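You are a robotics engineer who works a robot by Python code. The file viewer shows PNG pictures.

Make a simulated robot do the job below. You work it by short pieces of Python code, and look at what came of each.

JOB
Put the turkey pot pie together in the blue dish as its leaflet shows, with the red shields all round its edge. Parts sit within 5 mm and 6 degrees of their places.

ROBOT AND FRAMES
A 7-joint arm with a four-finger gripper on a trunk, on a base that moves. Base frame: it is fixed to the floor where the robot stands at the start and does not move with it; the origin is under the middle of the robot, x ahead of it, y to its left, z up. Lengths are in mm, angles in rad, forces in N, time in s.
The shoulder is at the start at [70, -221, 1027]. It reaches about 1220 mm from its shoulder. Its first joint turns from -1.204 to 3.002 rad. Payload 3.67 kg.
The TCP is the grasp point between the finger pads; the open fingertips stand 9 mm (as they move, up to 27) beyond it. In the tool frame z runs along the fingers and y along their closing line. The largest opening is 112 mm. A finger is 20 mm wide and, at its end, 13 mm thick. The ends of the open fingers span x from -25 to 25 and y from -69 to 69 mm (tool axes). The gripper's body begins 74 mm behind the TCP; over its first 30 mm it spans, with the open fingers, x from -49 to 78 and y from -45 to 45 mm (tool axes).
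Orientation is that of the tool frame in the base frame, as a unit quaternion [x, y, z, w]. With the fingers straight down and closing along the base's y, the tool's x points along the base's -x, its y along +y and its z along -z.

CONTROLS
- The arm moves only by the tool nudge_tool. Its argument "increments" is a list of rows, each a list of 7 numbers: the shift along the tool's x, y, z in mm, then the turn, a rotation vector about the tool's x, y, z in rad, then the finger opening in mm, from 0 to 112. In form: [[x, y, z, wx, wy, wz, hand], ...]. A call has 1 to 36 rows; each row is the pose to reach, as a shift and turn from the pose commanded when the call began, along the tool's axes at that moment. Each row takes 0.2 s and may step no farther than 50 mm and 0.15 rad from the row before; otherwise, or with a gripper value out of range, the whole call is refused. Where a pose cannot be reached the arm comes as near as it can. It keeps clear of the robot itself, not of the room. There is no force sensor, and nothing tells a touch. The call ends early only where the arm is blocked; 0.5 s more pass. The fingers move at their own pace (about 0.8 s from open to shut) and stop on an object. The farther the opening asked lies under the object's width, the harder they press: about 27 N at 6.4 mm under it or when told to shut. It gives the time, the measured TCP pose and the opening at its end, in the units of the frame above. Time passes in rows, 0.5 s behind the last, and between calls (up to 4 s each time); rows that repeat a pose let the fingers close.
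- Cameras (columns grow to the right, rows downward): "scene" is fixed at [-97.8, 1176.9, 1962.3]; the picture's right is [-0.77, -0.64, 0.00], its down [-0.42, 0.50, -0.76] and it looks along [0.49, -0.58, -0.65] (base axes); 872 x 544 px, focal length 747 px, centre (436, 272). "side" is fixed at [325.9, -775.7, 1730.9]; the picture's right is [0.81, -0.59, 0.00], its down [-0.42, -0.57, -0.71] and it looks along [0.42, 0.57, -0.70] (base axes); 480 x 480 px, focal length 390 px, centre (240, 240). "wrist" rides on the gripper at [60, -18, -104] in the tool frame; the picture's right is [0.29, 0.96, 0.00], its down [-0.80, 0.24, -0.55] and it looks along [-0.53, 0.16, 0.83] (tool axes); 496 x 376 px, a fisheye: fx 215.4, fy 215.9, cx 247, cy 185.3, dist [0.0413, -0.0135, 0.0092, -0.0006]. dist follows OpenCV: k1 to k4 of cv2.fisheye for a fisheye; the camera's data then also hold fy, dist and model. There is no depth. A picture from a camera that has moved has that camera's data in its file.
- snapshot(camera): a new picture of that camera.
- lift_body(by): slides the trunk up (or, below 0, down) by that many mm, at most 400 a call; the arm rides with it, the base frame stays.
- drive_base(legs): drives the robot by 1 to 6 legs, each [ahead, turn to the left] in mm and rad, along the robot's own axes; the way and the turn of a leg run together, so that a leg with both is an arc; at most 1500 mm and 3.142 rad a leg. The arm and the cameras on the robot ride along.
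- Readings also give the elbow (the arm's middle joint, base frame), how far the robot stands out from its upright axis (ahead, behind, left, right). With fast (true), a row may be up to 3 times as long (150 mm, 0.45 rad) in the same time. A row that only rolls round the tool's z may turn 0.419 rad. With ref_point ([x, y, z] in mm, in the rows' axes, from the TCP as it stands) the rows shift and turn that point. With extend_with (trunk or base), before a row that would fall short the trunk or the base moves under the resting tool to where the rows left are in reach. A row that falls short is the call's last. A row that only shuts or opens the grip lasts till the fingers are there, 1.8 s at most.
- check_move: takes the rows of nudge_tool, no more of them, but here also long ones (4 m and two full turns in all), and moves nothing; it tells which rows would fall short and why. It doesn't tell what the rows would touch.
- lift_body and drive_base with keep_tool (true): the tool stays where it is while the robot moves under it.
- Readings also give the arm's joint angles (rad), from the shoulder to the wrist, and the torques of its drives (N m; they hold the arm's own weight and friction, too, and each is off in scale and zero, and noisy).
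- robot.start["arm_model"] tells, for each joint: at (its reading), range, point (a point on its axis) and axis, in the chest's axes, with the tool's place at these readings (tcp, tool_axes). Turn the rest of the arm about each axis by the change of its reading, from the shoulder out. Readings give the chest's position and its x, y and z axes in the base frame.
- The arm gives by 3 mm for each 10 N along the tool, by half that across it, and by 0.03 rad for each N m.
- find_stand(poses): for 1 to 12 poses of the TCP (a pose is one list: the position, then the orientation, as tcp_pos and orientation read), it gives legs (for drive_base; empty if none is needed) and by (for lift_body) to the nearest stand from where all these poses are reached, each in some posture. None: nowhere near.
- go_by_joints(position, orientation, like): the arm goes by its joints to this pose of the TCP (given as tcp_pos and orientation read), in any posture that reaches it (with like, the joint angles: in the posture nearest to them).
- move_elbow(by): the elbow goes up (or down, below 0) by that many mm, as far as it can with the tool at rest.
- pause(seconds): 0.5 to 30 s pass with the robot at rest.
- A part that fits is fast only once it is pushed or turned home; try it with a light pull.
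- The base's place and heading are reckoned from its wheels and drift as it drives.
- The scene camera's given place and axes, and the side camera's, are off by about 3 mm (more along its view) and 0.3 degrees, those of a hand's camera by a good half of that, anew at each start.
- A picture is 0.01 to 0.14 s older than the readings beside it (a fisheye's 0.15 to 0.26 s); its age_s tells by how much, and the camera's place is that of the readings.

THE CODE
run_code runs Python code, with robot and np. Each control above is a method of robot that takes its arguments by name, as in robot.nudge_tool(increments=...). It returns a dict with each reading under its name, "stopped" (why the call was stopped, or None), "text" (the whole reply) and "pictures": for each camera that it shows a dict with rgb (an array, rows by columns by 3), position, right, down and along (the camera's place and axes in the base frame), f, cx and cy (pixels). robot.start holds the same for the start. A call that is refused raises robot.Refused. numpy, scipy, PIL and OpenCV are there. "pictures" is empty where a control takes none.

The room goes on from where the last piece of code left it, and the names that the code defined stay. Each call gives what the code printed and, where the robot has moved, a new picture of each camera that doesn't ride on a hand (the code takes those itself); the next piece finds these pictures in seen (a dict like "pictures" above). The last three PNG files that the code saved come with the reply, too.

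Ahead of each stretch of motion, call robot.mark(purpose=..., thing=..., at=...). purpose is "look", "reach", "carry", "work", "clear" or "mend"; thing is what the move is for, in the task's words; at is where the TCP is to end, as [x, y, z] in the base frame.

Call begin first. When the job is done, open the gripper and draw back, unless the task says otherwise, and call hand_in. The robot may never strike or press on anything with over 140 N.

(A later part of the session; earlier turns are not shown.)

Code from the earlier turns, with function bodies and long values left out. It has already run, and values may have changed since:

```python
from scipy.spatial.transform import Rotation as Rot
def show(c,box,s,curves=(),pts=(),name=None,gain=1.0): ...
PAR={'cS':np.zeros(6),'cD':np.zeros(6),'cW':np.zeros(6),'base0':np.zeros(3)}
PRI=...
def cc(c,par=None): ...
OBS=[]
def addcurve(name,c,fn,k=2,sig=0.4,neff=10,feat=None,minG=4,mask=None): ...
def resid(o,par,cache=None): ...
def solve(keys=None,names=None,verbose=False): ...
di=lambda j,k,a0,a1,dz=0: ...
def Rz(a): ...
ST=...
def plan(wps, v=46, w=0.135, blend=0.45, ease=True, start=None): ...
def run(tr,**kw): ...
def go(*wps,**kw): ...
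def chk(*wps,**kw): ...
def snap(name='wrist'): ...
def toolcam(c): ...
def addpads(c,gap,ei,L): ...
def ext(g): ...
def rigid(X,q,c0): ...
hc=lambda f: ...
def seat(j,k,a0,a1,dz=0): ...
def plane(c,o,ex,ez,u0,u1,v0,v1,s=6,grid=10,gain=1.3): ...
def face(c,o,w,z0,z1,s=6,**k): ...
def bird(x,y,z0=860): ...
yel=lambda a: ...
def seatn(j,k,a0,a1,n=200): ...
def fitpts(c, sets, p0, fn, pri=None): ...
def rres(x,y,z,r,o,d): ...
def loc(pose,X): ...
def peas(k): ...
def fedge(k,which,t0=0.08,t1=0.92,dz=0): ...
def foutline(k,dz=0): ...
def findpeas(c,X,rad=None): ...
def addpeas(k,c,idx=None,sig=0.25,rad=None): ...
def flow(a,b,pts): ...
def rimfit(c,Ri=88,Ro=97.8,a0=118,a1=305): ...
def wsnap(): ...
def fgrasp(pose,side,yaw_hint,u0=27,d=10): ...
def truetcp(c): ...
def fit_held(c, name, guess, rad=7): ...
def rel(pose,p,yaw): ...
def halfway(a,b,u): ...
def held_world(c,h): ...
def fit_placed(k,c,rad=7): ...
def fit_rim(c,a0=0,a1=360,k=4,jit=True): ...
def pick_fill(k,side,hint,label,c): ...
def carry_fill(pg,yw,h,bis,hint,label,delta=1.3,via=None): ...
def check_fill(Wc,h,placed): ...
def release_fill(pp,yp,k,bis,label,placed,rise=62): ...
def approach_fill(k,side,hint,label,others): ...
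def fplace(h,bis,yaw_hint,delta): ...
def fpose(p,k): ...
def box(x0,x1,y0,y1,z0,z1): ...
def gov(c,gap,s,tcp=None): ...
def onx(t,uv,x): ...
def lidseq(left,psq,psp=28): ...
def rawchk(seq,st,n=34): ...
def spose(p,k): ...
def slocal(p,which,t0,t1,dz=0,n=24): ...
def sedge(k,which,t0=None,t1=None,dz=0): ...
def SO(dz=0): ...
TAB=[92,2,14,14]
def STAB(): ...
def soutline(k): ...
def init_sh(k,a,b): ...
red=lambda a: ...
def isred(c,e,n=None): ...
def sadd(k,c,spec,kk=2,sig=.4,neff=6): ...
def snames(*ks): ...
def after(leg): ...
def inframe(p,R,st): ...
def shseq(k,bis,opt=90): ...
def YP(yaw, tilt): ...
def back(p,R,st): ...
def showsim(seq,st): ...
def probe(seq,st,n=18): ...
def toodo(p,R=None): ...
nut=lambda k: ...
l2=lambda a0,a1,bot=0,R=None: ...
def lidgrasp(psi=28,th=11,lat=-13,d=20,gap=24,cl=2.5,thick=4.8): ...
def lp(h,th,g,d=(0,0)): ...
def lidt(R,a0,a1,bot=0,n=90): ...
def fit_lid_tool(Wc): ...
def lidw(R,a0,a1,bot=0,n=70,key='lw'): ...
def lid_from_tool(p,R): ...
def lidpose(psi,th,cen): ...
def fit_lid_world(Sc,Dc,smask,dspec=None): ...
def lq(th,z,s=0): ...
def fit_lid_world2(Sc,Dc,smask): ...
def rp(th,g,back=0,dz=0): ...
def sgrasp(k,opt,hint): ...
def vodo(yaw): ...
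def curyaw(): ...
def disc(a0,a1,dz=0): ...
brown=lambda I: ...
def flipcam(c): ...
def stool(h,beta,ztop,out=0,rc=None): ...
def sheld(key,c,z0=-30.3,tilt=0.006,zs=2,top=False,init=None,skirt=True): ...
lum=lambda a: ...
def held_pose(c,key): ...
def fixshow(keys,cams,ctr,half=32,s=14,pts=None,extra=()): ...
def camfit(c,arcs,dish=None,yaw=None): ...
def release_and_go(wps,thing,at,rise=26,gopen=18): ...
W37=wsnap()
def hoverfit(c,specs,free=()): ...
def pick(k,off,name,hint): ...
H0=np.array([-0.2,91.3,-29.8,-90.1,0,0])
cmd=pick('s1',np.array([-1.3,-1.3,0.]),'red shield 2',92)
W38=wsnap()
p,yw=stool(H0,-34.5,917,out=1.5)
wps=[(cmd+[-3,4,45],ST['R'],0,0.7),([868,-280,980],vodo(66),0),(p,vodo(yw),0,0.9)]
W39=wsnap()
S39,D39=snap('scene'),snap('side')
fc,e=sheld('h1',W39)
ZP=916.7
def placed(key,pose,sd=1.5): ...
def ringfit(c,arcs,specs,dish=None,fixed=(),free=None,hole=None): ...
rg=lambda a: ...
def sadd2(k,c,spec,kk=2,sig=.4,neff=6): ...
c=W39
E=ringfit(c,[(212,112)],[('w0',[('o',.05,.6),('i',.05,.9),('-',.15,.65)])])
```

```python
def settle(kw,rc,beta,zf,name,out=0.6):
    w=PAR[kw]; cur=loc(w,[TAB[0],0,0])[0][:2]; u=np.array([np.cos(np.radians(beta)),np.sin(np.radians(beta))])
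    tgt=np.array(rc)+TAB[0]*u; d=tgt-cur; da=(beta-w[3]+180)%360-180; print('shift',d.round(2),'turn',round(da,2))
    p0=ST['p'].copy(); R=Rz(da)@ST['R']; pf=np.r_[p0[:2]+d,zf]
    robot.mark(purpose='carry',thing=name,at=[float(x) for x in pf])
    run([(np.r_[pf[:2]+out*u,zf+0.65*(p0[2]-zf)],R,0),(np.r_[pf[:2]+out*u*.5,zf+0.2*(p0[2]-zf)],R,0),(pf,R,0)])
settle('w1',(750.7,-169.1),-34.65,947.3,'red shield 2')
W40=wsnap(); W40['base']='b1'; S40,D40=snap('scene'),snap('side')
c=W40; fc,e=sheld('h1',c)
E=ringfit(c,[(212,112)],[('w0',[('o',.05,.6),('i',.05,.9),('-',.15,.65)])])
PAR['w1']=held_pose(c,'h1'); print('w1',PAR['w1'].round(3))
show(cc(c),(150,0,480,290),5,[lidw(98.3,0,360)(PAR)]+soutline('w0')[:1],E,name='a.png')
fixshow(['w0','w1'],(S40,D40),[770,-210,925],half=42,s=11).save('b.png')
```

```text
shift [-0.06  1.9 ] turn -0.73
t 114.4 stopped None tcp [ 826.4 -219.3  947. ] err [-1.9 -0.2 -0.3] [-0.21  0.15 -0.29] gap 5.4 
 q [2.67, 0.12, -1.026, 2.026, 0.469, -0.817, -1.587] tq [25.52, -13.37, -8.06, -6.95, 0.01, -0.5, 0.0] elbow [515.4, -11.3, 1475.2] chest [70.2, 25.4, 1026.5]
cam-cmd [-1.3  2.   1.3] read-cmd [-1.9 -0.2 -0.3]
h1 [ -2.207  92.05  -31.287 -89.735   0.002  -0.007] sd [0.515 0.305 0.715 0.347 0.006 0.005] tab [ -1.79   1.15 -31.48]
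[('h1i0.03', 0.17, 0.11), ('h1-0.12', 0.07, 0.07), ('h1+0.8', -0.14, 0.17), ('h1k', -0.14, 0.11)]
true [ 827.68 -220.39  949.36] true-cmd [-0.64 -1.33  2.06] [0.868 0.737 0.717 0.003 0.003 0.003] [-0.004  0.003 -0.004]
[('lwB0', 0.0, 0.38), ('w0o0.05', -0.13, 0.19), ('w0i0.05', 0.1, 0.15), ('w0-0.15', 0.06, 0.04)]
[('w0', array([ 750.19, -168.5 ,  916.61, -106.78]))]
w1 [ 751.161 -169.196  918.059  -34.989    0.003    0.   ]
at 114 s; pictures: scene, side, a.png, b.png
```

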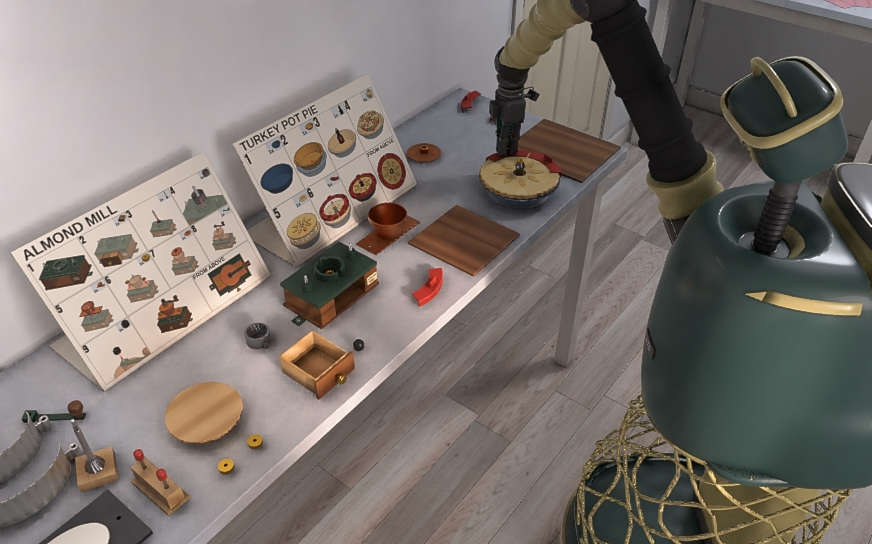

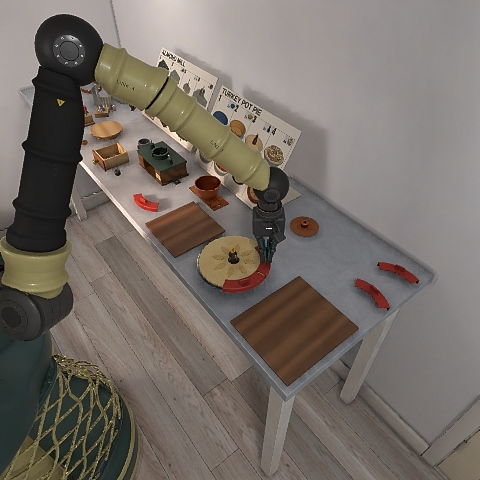

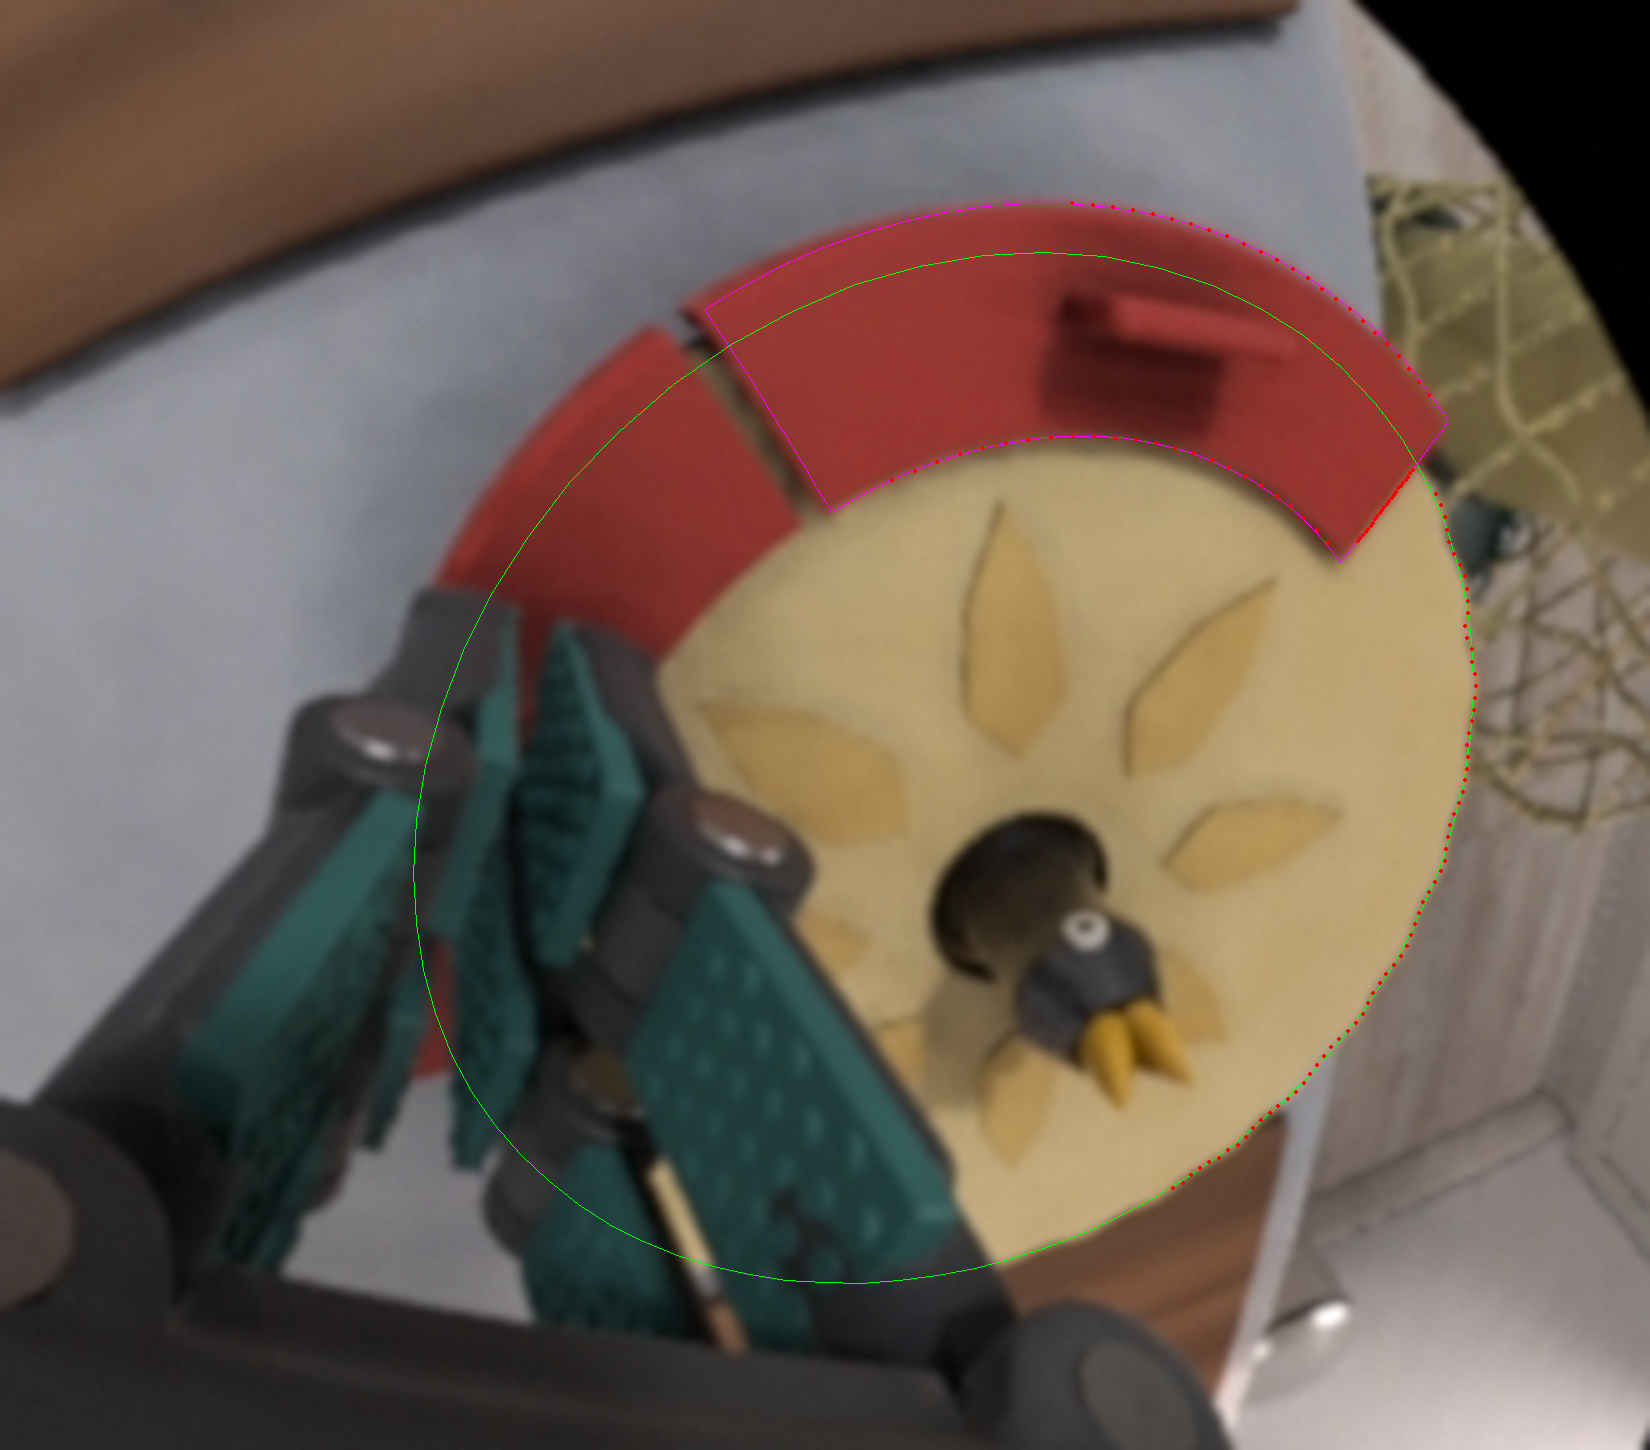

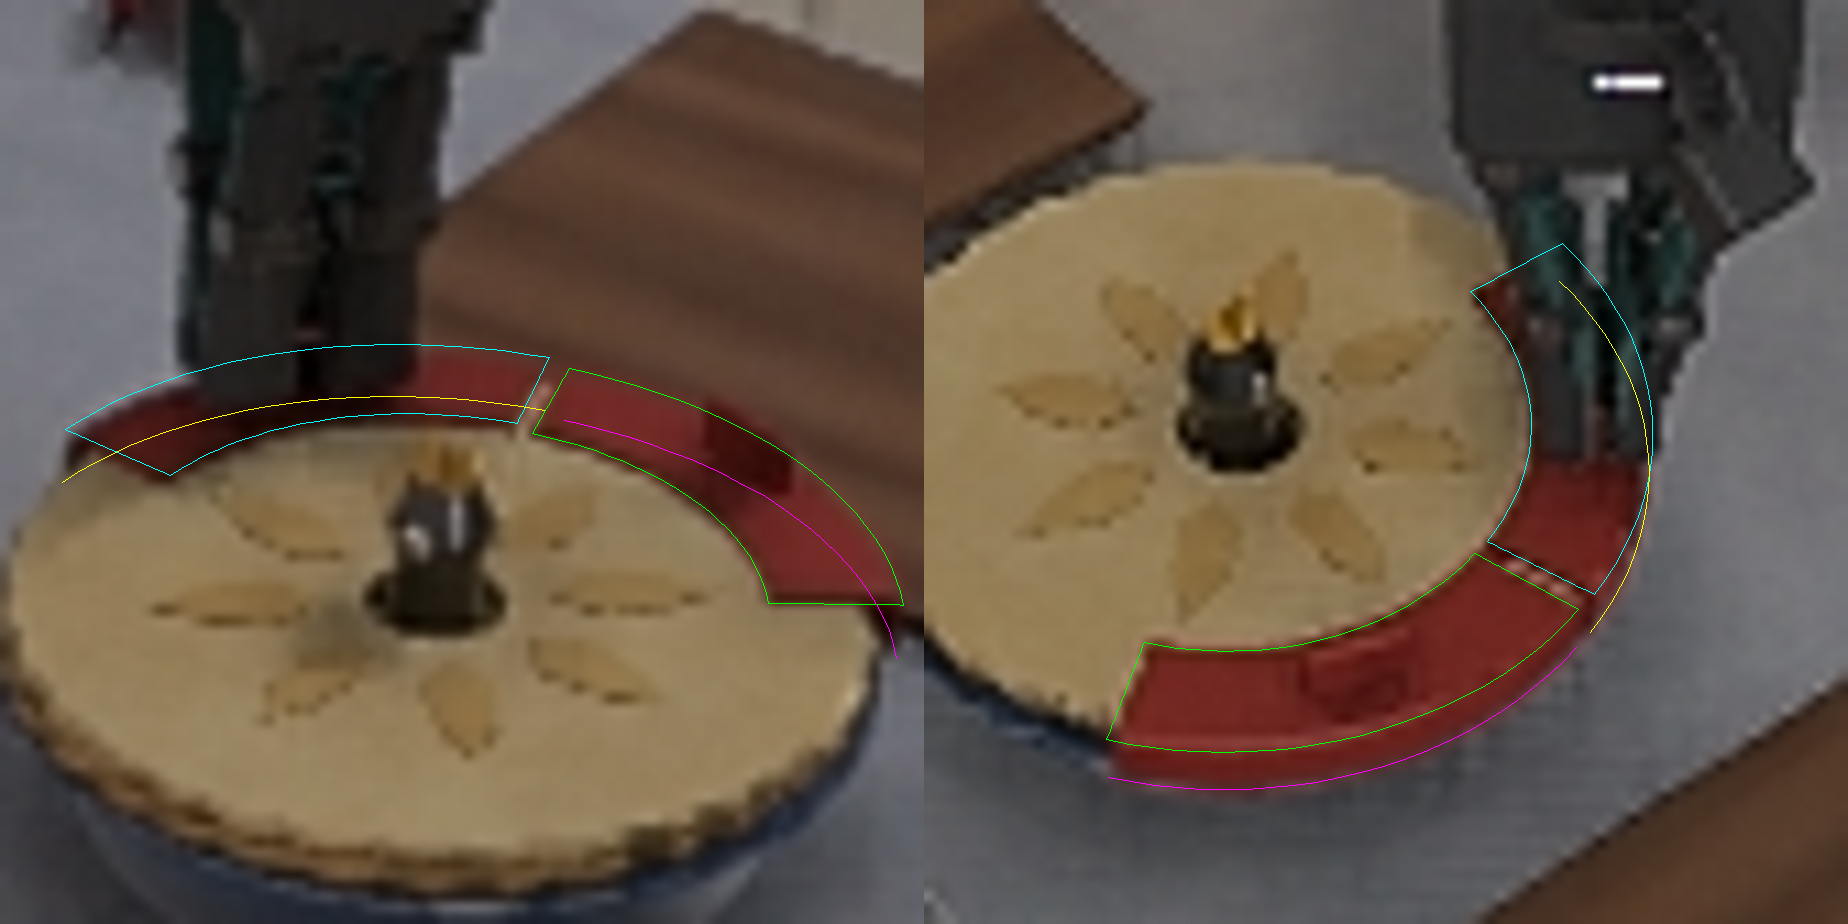

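```python
placed('w1',PAR['w1'],1.0)
pg,yw=sgrasp('s2',90,88); cmd=pg-np.array([-1.3,-1.3,0.6]); print(cmd,yw); R=vodo(yw)
wps=[([880,-290,992],vodo(65),18),([995,-440,965],vodo(84),18),(cmd+[0,0,22],R,18,0.8),(cmd,R,18,0.4)]
print(chk(*wps))
release_and_go(None,('red shield 2','red shield 3'),cmd)
robot.mark(purpose='reach',thing='red shield 3',at=[float(x) for x in cmd])
r=run(plan(wps)+[(cmd,R,0)]); assert 3.5<r['finger_gap']<8
W41=wsnap(); W41['base']='b1'
fc,e=sheld('h2',W41,skirt=False)
show(cc(fc),(100,0,400,260),4,soutline('h2'),e,name='a.png')
```

```text
[1015.328 -460.644  903.206] 86.8376669254804
10 rows: every row is in reach
None
t 115.7 stopped None tcp [ 827.  -219.3  975. ] err [-1.3 -0.2  1.7] [-0.11  0.2  -0.19] gap 18.4 
 q [2.684, 0.094, -1.047, 2.012, 0.459, -0.867, -1.581] tq [26.77, -15.08, -9.25, -9.2, -0.04, -0.19, 0.0] elbow [502.9, -2.8, 1481.8] chest [70.6, 25.5, 1027.0]
t 119.2 stopped None tcp [1013.8 -460.6  904.5] err [-1.5  0.   1.3] [-0.16  0.17 -0.17] gap 5.4 
 q [2.63, 0.682, -1.042, 1.318, 0.166, -1.012, -2.07] tq [22.13, -33.84, -3.85, -9.42, 0.24, 0.2, 0.0] elbow [647.0, -234.6, 1350.6] chest [71.0, 22.4, 1026.7]
cam-cmd [0.1 0.7 2.6] read-cmd [-1.5  0.   1.3]
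h2 [  1.829  91.303 -29.506 -89.995  -0.001  -0.   ] sd [0.576 0.547 0.985 0.416 0.006 0.006] tab [  1.84   0.4  -29.45]
[('h2i0.03', -0.0, 0.06), ('h2-0.12', 0.01, 0.04), ('h2+0.8', -0.01, 0.11)]
at 119 s; pictures: scene, side, a.png
```

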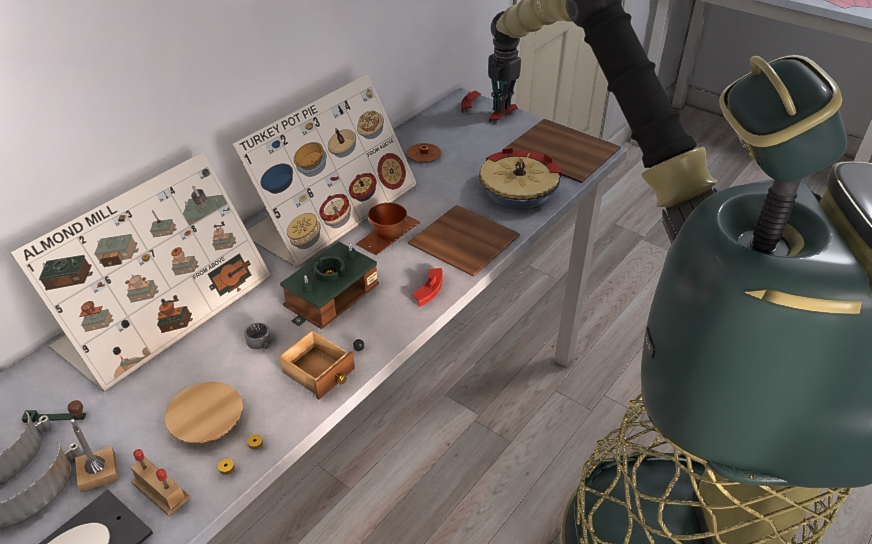

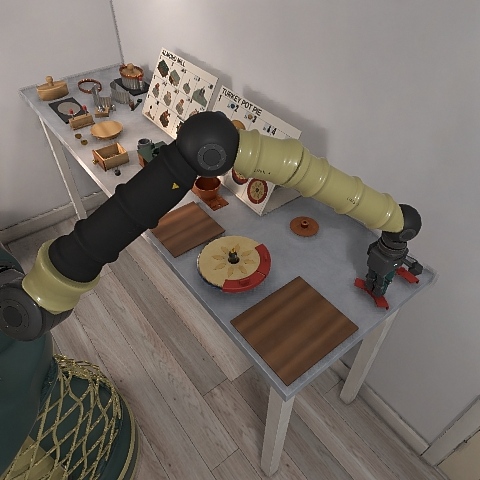

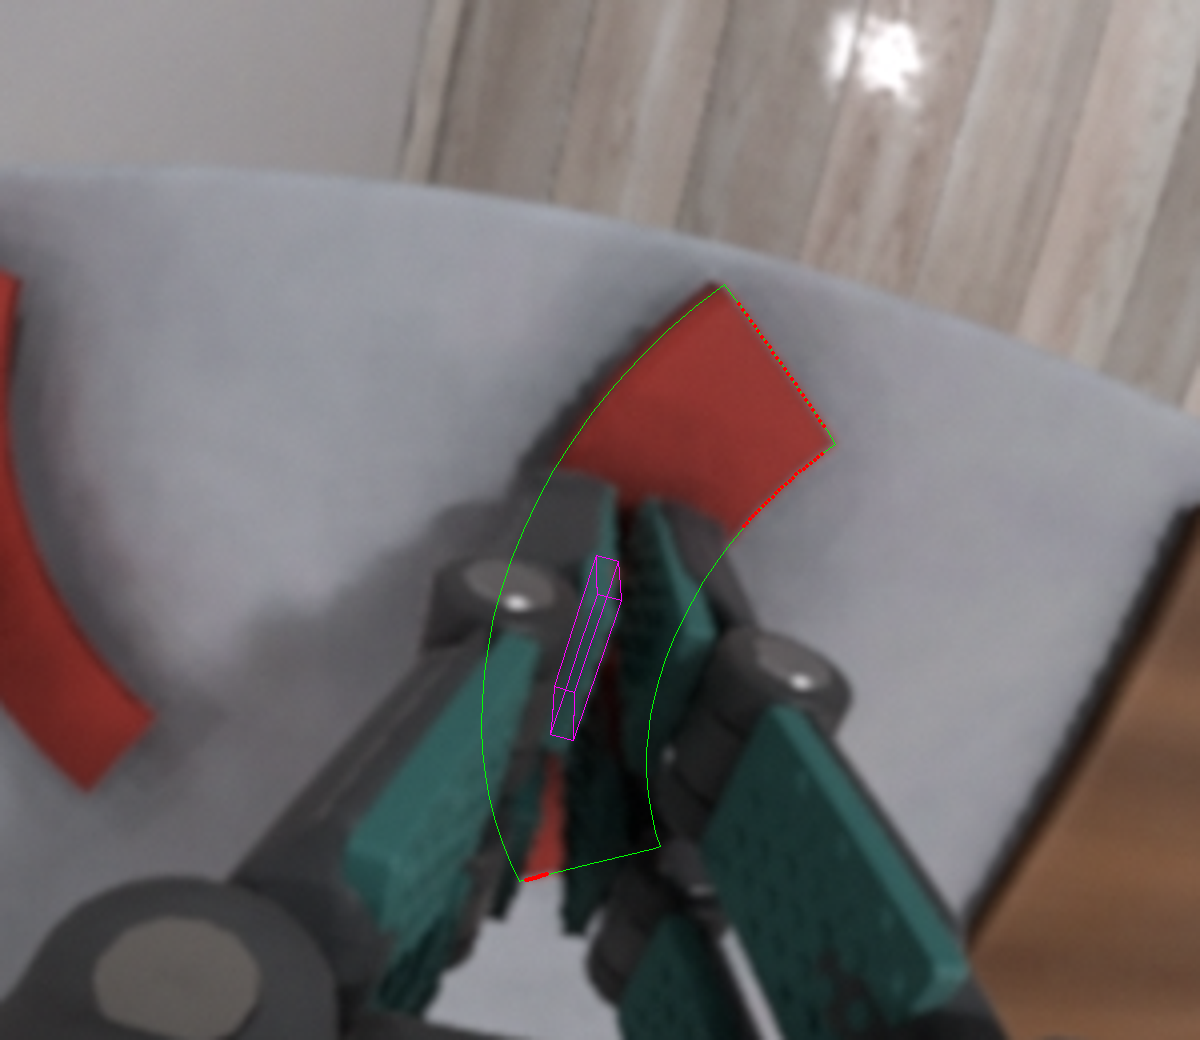

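```python
p,yw=stool(PAR['h2'],37.3,917,out=1.0,rc=np.array([750.5,-168.9])); p[2]=965; p[:2]-=[-1.0,-1.2]; print(p,yw)
p0=ST['p'].copy()
wps=[(p0+[-3,5,45],ST['R'],0,0.7),([905,-240,988],vodo(108),0),([858,-140,984],vodo(122),0),(p,vodo(yw),0,0.8)]
print(chk(*wps))
robot.mark(purpose='carry',thing='red shield 3',at=[float(p[0]),float(p[1]),946.0])
go(*wps)
W42=wsnap(); W42['base']='b1'; S42,D42=snap('scene'),snap('side')
c=W42; fc,e=sheld('h2',c)
E=ringfit(c,[(210,186)],[('w1',[('o',.05,.6),('i',.05,.9)]),('w0',[('o',.05,.95),('i',.05,.95),('-',.15,.65)])])
PAR['w2']=held_pose(c,'h2'); print('w2',PAR['w2'].round(3))
show(cc(c),(150,0,480,290),5,[lidw(98.3,0,360)(PAR),lidw(16.3,0,360)(PAR)]+soutline('w0')[:1]+soutline('w1')[:1]+soutline('w2')[:1],np.vstack([E,e]),name='a.png')
fixshow(['w0','w1','w2'],(S42,D42),[770,-170,925],half=46,s=10).save('b.png')
```

```text
[ 826.037 -113.226  965.   ] 127.29530514094522
12 rows: every row is in reach
None
t 122.8 stopped None tcp [ 824. -113.  964.] err [-2.   0.2 -1. ] [-0.1   0.05  0.15] gap 5.4 
 q [2.866, 0.183, -0.717, 2.051, 0.065, -0.766, -2.307] tq [24.4, -16.08, -2.31, -9.88, 0.18, -0.18, 0.05] elbow [466.6, -83.2, 1507.9] chest [69.3, 24.9, 1026.9]
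cam-cmd [-0.7  2.8 -1.1] read-cmd [-2.   0.2 -1. ]
h2 [  1.676  91.748 -29.911 -89.912   0.     -0.005] sd [0.517 0.306 0.707 0.35  0.006 0.005] tab [  1.82   0.85 -29.95]
[('h2i0.03', 0.12, 0.12), ('h2-0.12', 0.06, 0.17), ('h2+0.8', -0.11, 0.09), ('h2k', -0.1, 0.12)]
true [ 826.99 -112.89  964.24] true-cmd [ 0.95  0.34 -0.76] [1.012 0.866 0.865 0.003 0.003 0.003] [-0.004  0.001  0.002]
[('lwB0', -0.02, 0.3), ('w1o0.05', -0.0, 0.18), ('w1i0.05', 0.0, 0.11), ('w0o0.05', -0.19, 0.14), ('w0i0.05', 0.19, 0.12), ('w0-0.15', 0.03, 0.06)]
[('w1', array([ 751.19, -168.52,  916.67,  -34.99])), ('w0', array([ 750.15, -168.5 ,  916.59, -106.8 ]))]
w2 [ 753.164 -167.548  934.614   37.596   -0.       0.004]
at 123 s; pictures: scene, side, a.png, b.png
```

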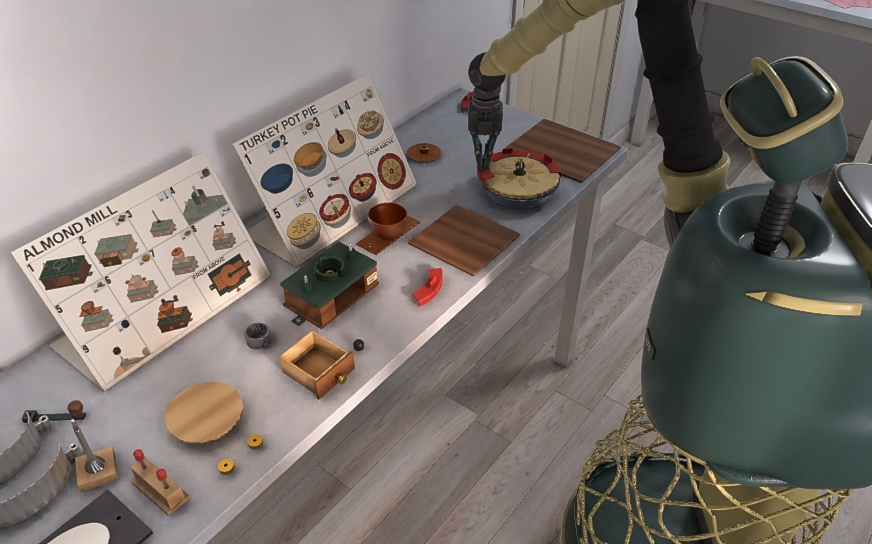

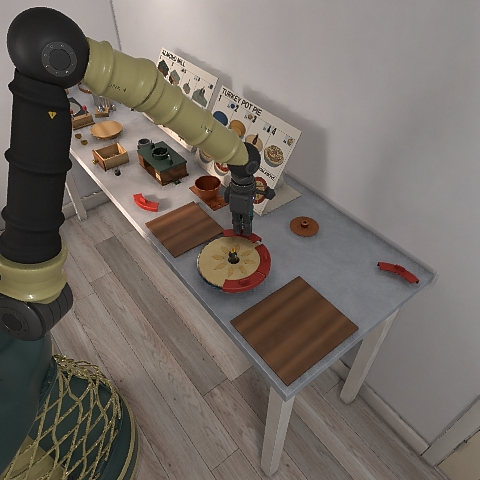

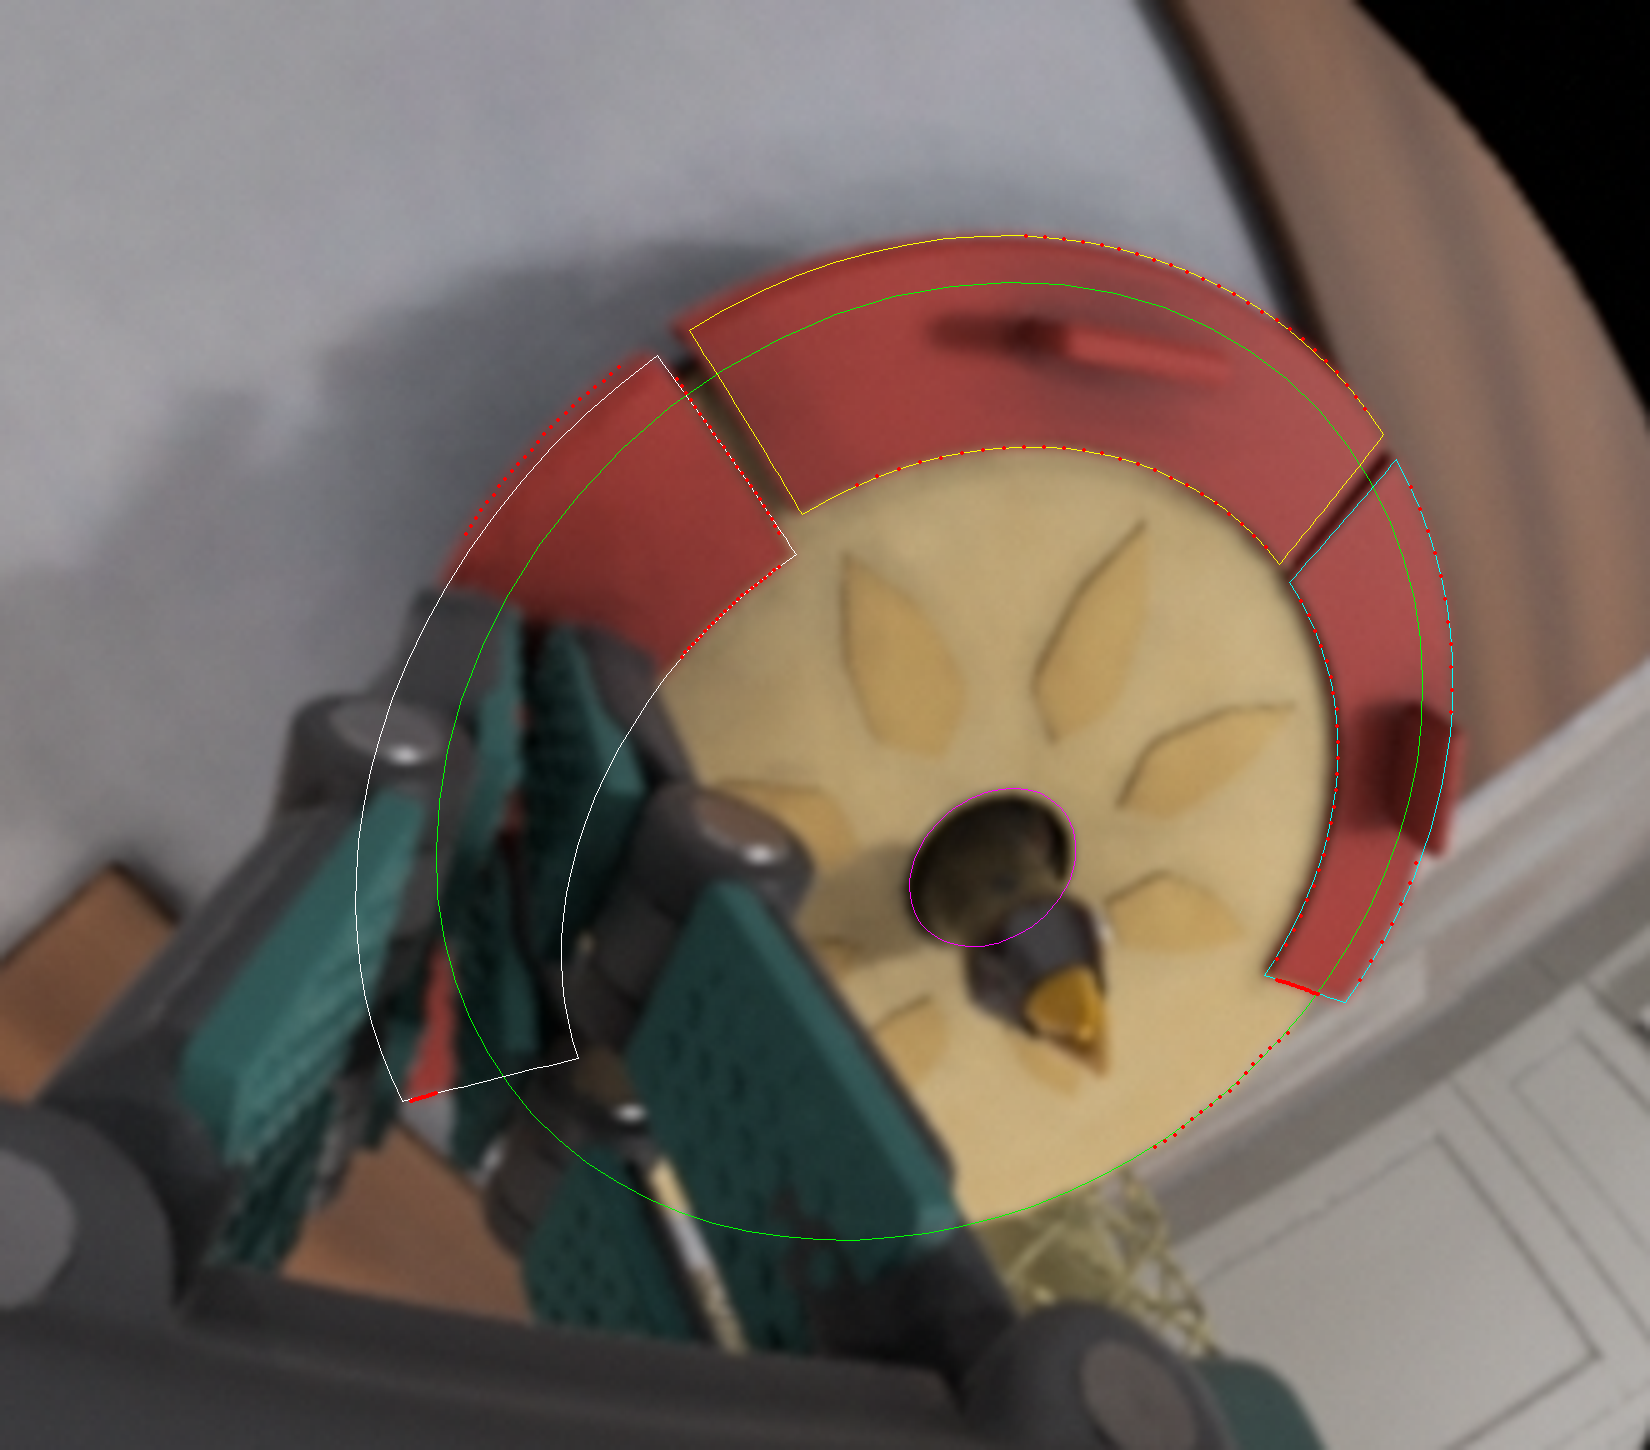

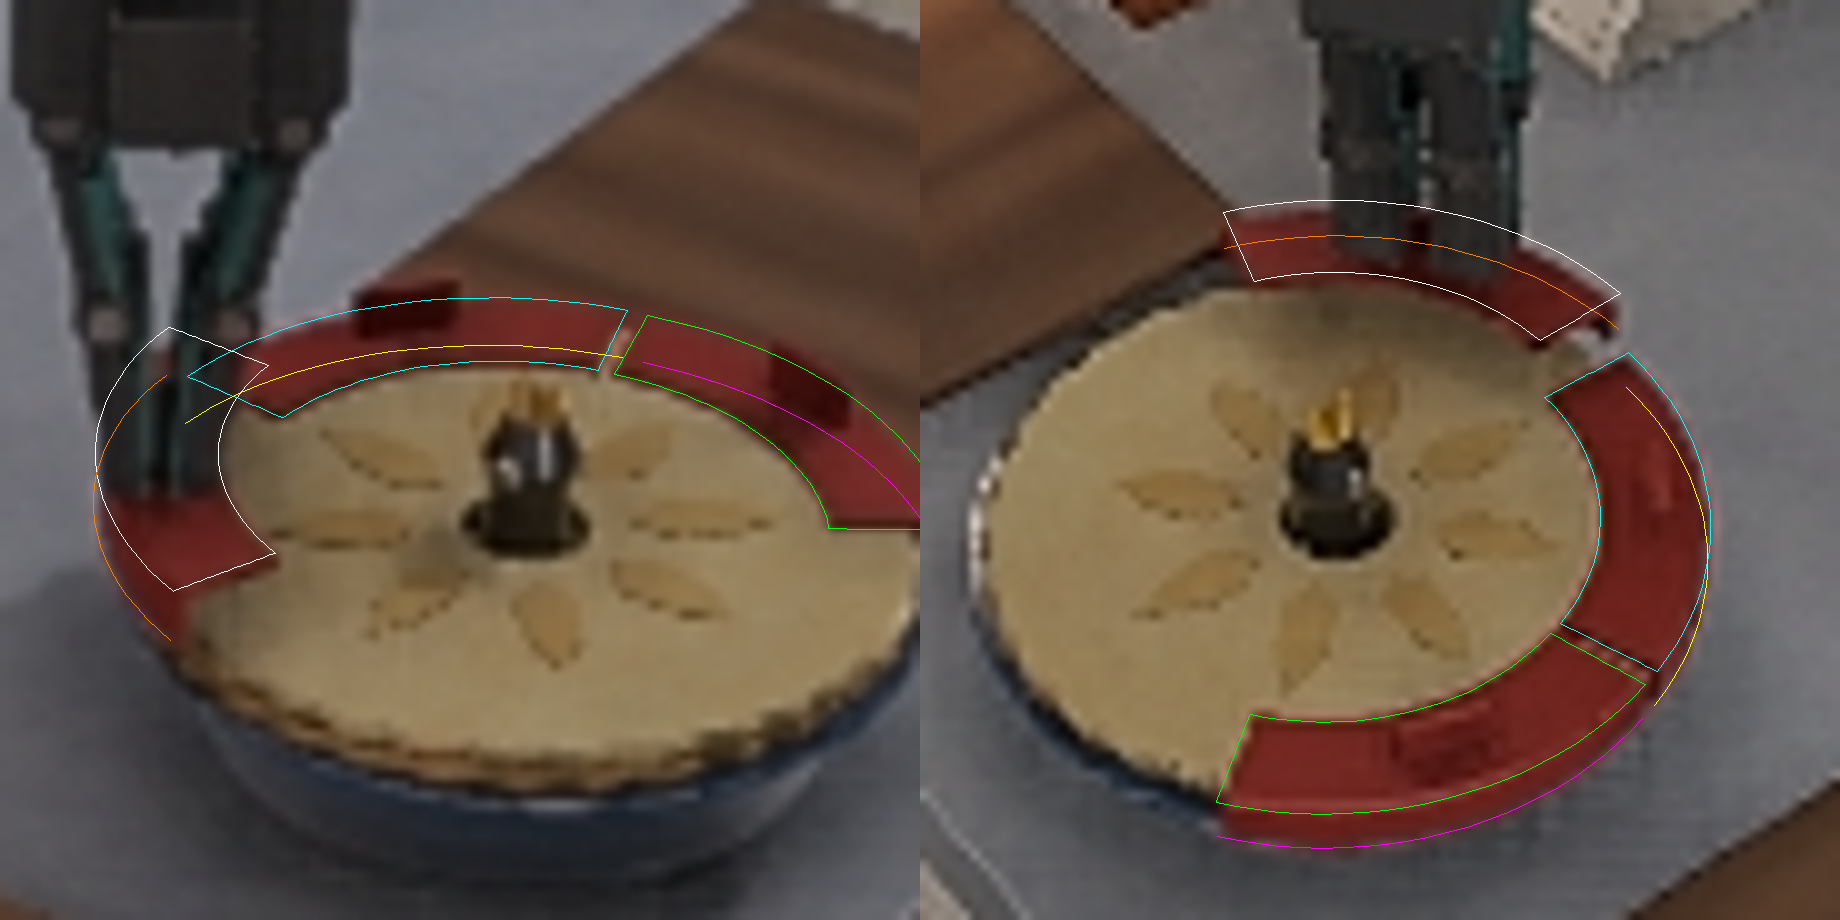

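```python
settle('w2',(750.9,-168.6),37.2,947.4,'red shield 3')
W43=wsnap(); W43['base']='b1'; S43,D43=snap('scene'),snap('side')
c=W43; fc,e=sheld('h2',c)
E=ringfit(c,[(210,186)],[('w1',[('o',.05,.6),('i',.05,.9)]),('w0',[('o',.05,.95),('i',.05,.95),('-',.15,.65)])])
PAR['w2']=held_pose(c,'h2'); print('w2',PAR['w2'].round(3))
show(cc(c),(150,0,480,290),5,[lidw(98.3,0,360)(PAR),lidw(16.3,0,360)(PAR)]+soutline('w0')[:1]+soutline('w1')[:1],E,name='a.png')
fixshow(['w0','w1','w2'],(S43,D43),[770,-170,925],half=46,s=10).save('b.png')
print(sgrasp('s3',90,100),sgrasp('s3',-90,-70),sgrasp('s4',-90,100),sgrasp('s4',90,-70))
print(robot.start['arm_model'])
```

```text
shift [-1.88 -1.55] turn -0.4
t 123.8 stopped None tcp [ 822.8 -113.9  947.3] err [-1.4  0.9 -0.1] [-0.1   0.05 -0.07] gap 5.4 
 q [2.845, 0.19, -0.719, 2.066, 0.08, -0.731, -2.314] tq [24.26, -15.45, -3.3, -8.49, 0.0, 0.0, -0.01] elbow [475.9, -80.9, 1504.5] chest [69.5, 24.9, 1026.7]
cam-cmd [-0.3  2.7 -0.4] read-cmd [-1.4  0.9 -0.1]
h2 [  1.475  91.861 -30.025 -89.785   0.001  -0.007] sd [0.519 0.305 0.709 0.351 0.006 0.005] tab [  1.82   0.96 -30.1 ]
[('h2i0.03', 0.16, 0.14), ('h2-0.12', 0.08, 0.1), ('h2+0.8', -0.14, 0.11), ('h2k', -0.13, 0.16)]
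true [ 824.82 -113.86  948.64] true-cmd [0.66 0.91 1.24] [0.77  0.693 0.573 0.003 0.003 0.003] [-0.005 -0.001 -0.001]
[('lwB0', -0.13, 0.28), ('w1o0.05', -0.04, 0.17), ('w1i0.05', 0.05, 0.08), ('w0o0.05', -0.15, 0.3), ('w0i0.05', 0.17, 0.23), ('w0-0.15', 0.02, 0.07)]
[('w1', array([ 751.22, -168.49,  916.63,  -34.99])), ('w0', array([ 750.12, -168.49,  916.61, -106.79]))]
w2 [ 750.532 -168.038  918.821   37.156   -0.       0.004]
(array([1133.753, -453.384,  903.806]), np.float64(108.29120802620102)) (array([1133.753, -453.384,  903.806]), np.float64(-71.70879197379898)) (array([679.836, 258.506, 903.806]), np.float64(105.31120477935696)) (array([679.836, 258.506, 903.806]), np.float64(-74.68879522064304))
{'at': [2.96008, 0.19914, 0.49655, 1.90869, -0.28309, -1.17827, 0.57962], 'range': [[-1.15192, 2.96706], [-0.40143, 2.56563], [-2.56563, 2.56563], [0.03491, 2.51327], [-2.86234, 2.86234], [-2.00713, 2.00713], [-3.00197, 3.00197]], 'point': [[69.9, -135.9, 0.1], [69.9, -221.2, 0.2], [97.5, -252.0, 150.6], [194.1, -306.9, 499.1], [329.7, -230.3, 472.9], [582.1, -65.1, 348.2], [582.1, -65.2, 293.2]], 'axis': [[0.0, -1.0, 0.0003], [0.9836, 0.0, -0.1805], [0.1769, -0.1976, 0.9642], [-0.4371, 0.862, 0.2568], [0.7733, 0.506, -0.3821], [0.548, -0.8365, 0.0013], [0.0011, -0.0009, -1.0]], 'slides': [False, False, False, False, False, False, False], 'tcp': [582.3, -65.3, 126.7], 'tool_axes': [[-1.0, -0.0004, -0.0011], [-0.0004, 1.0, -0.0009], [0.0011, -0.0009, -1.0]]}
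at 124 s; pictures: scene, side, a.png, b.png
```

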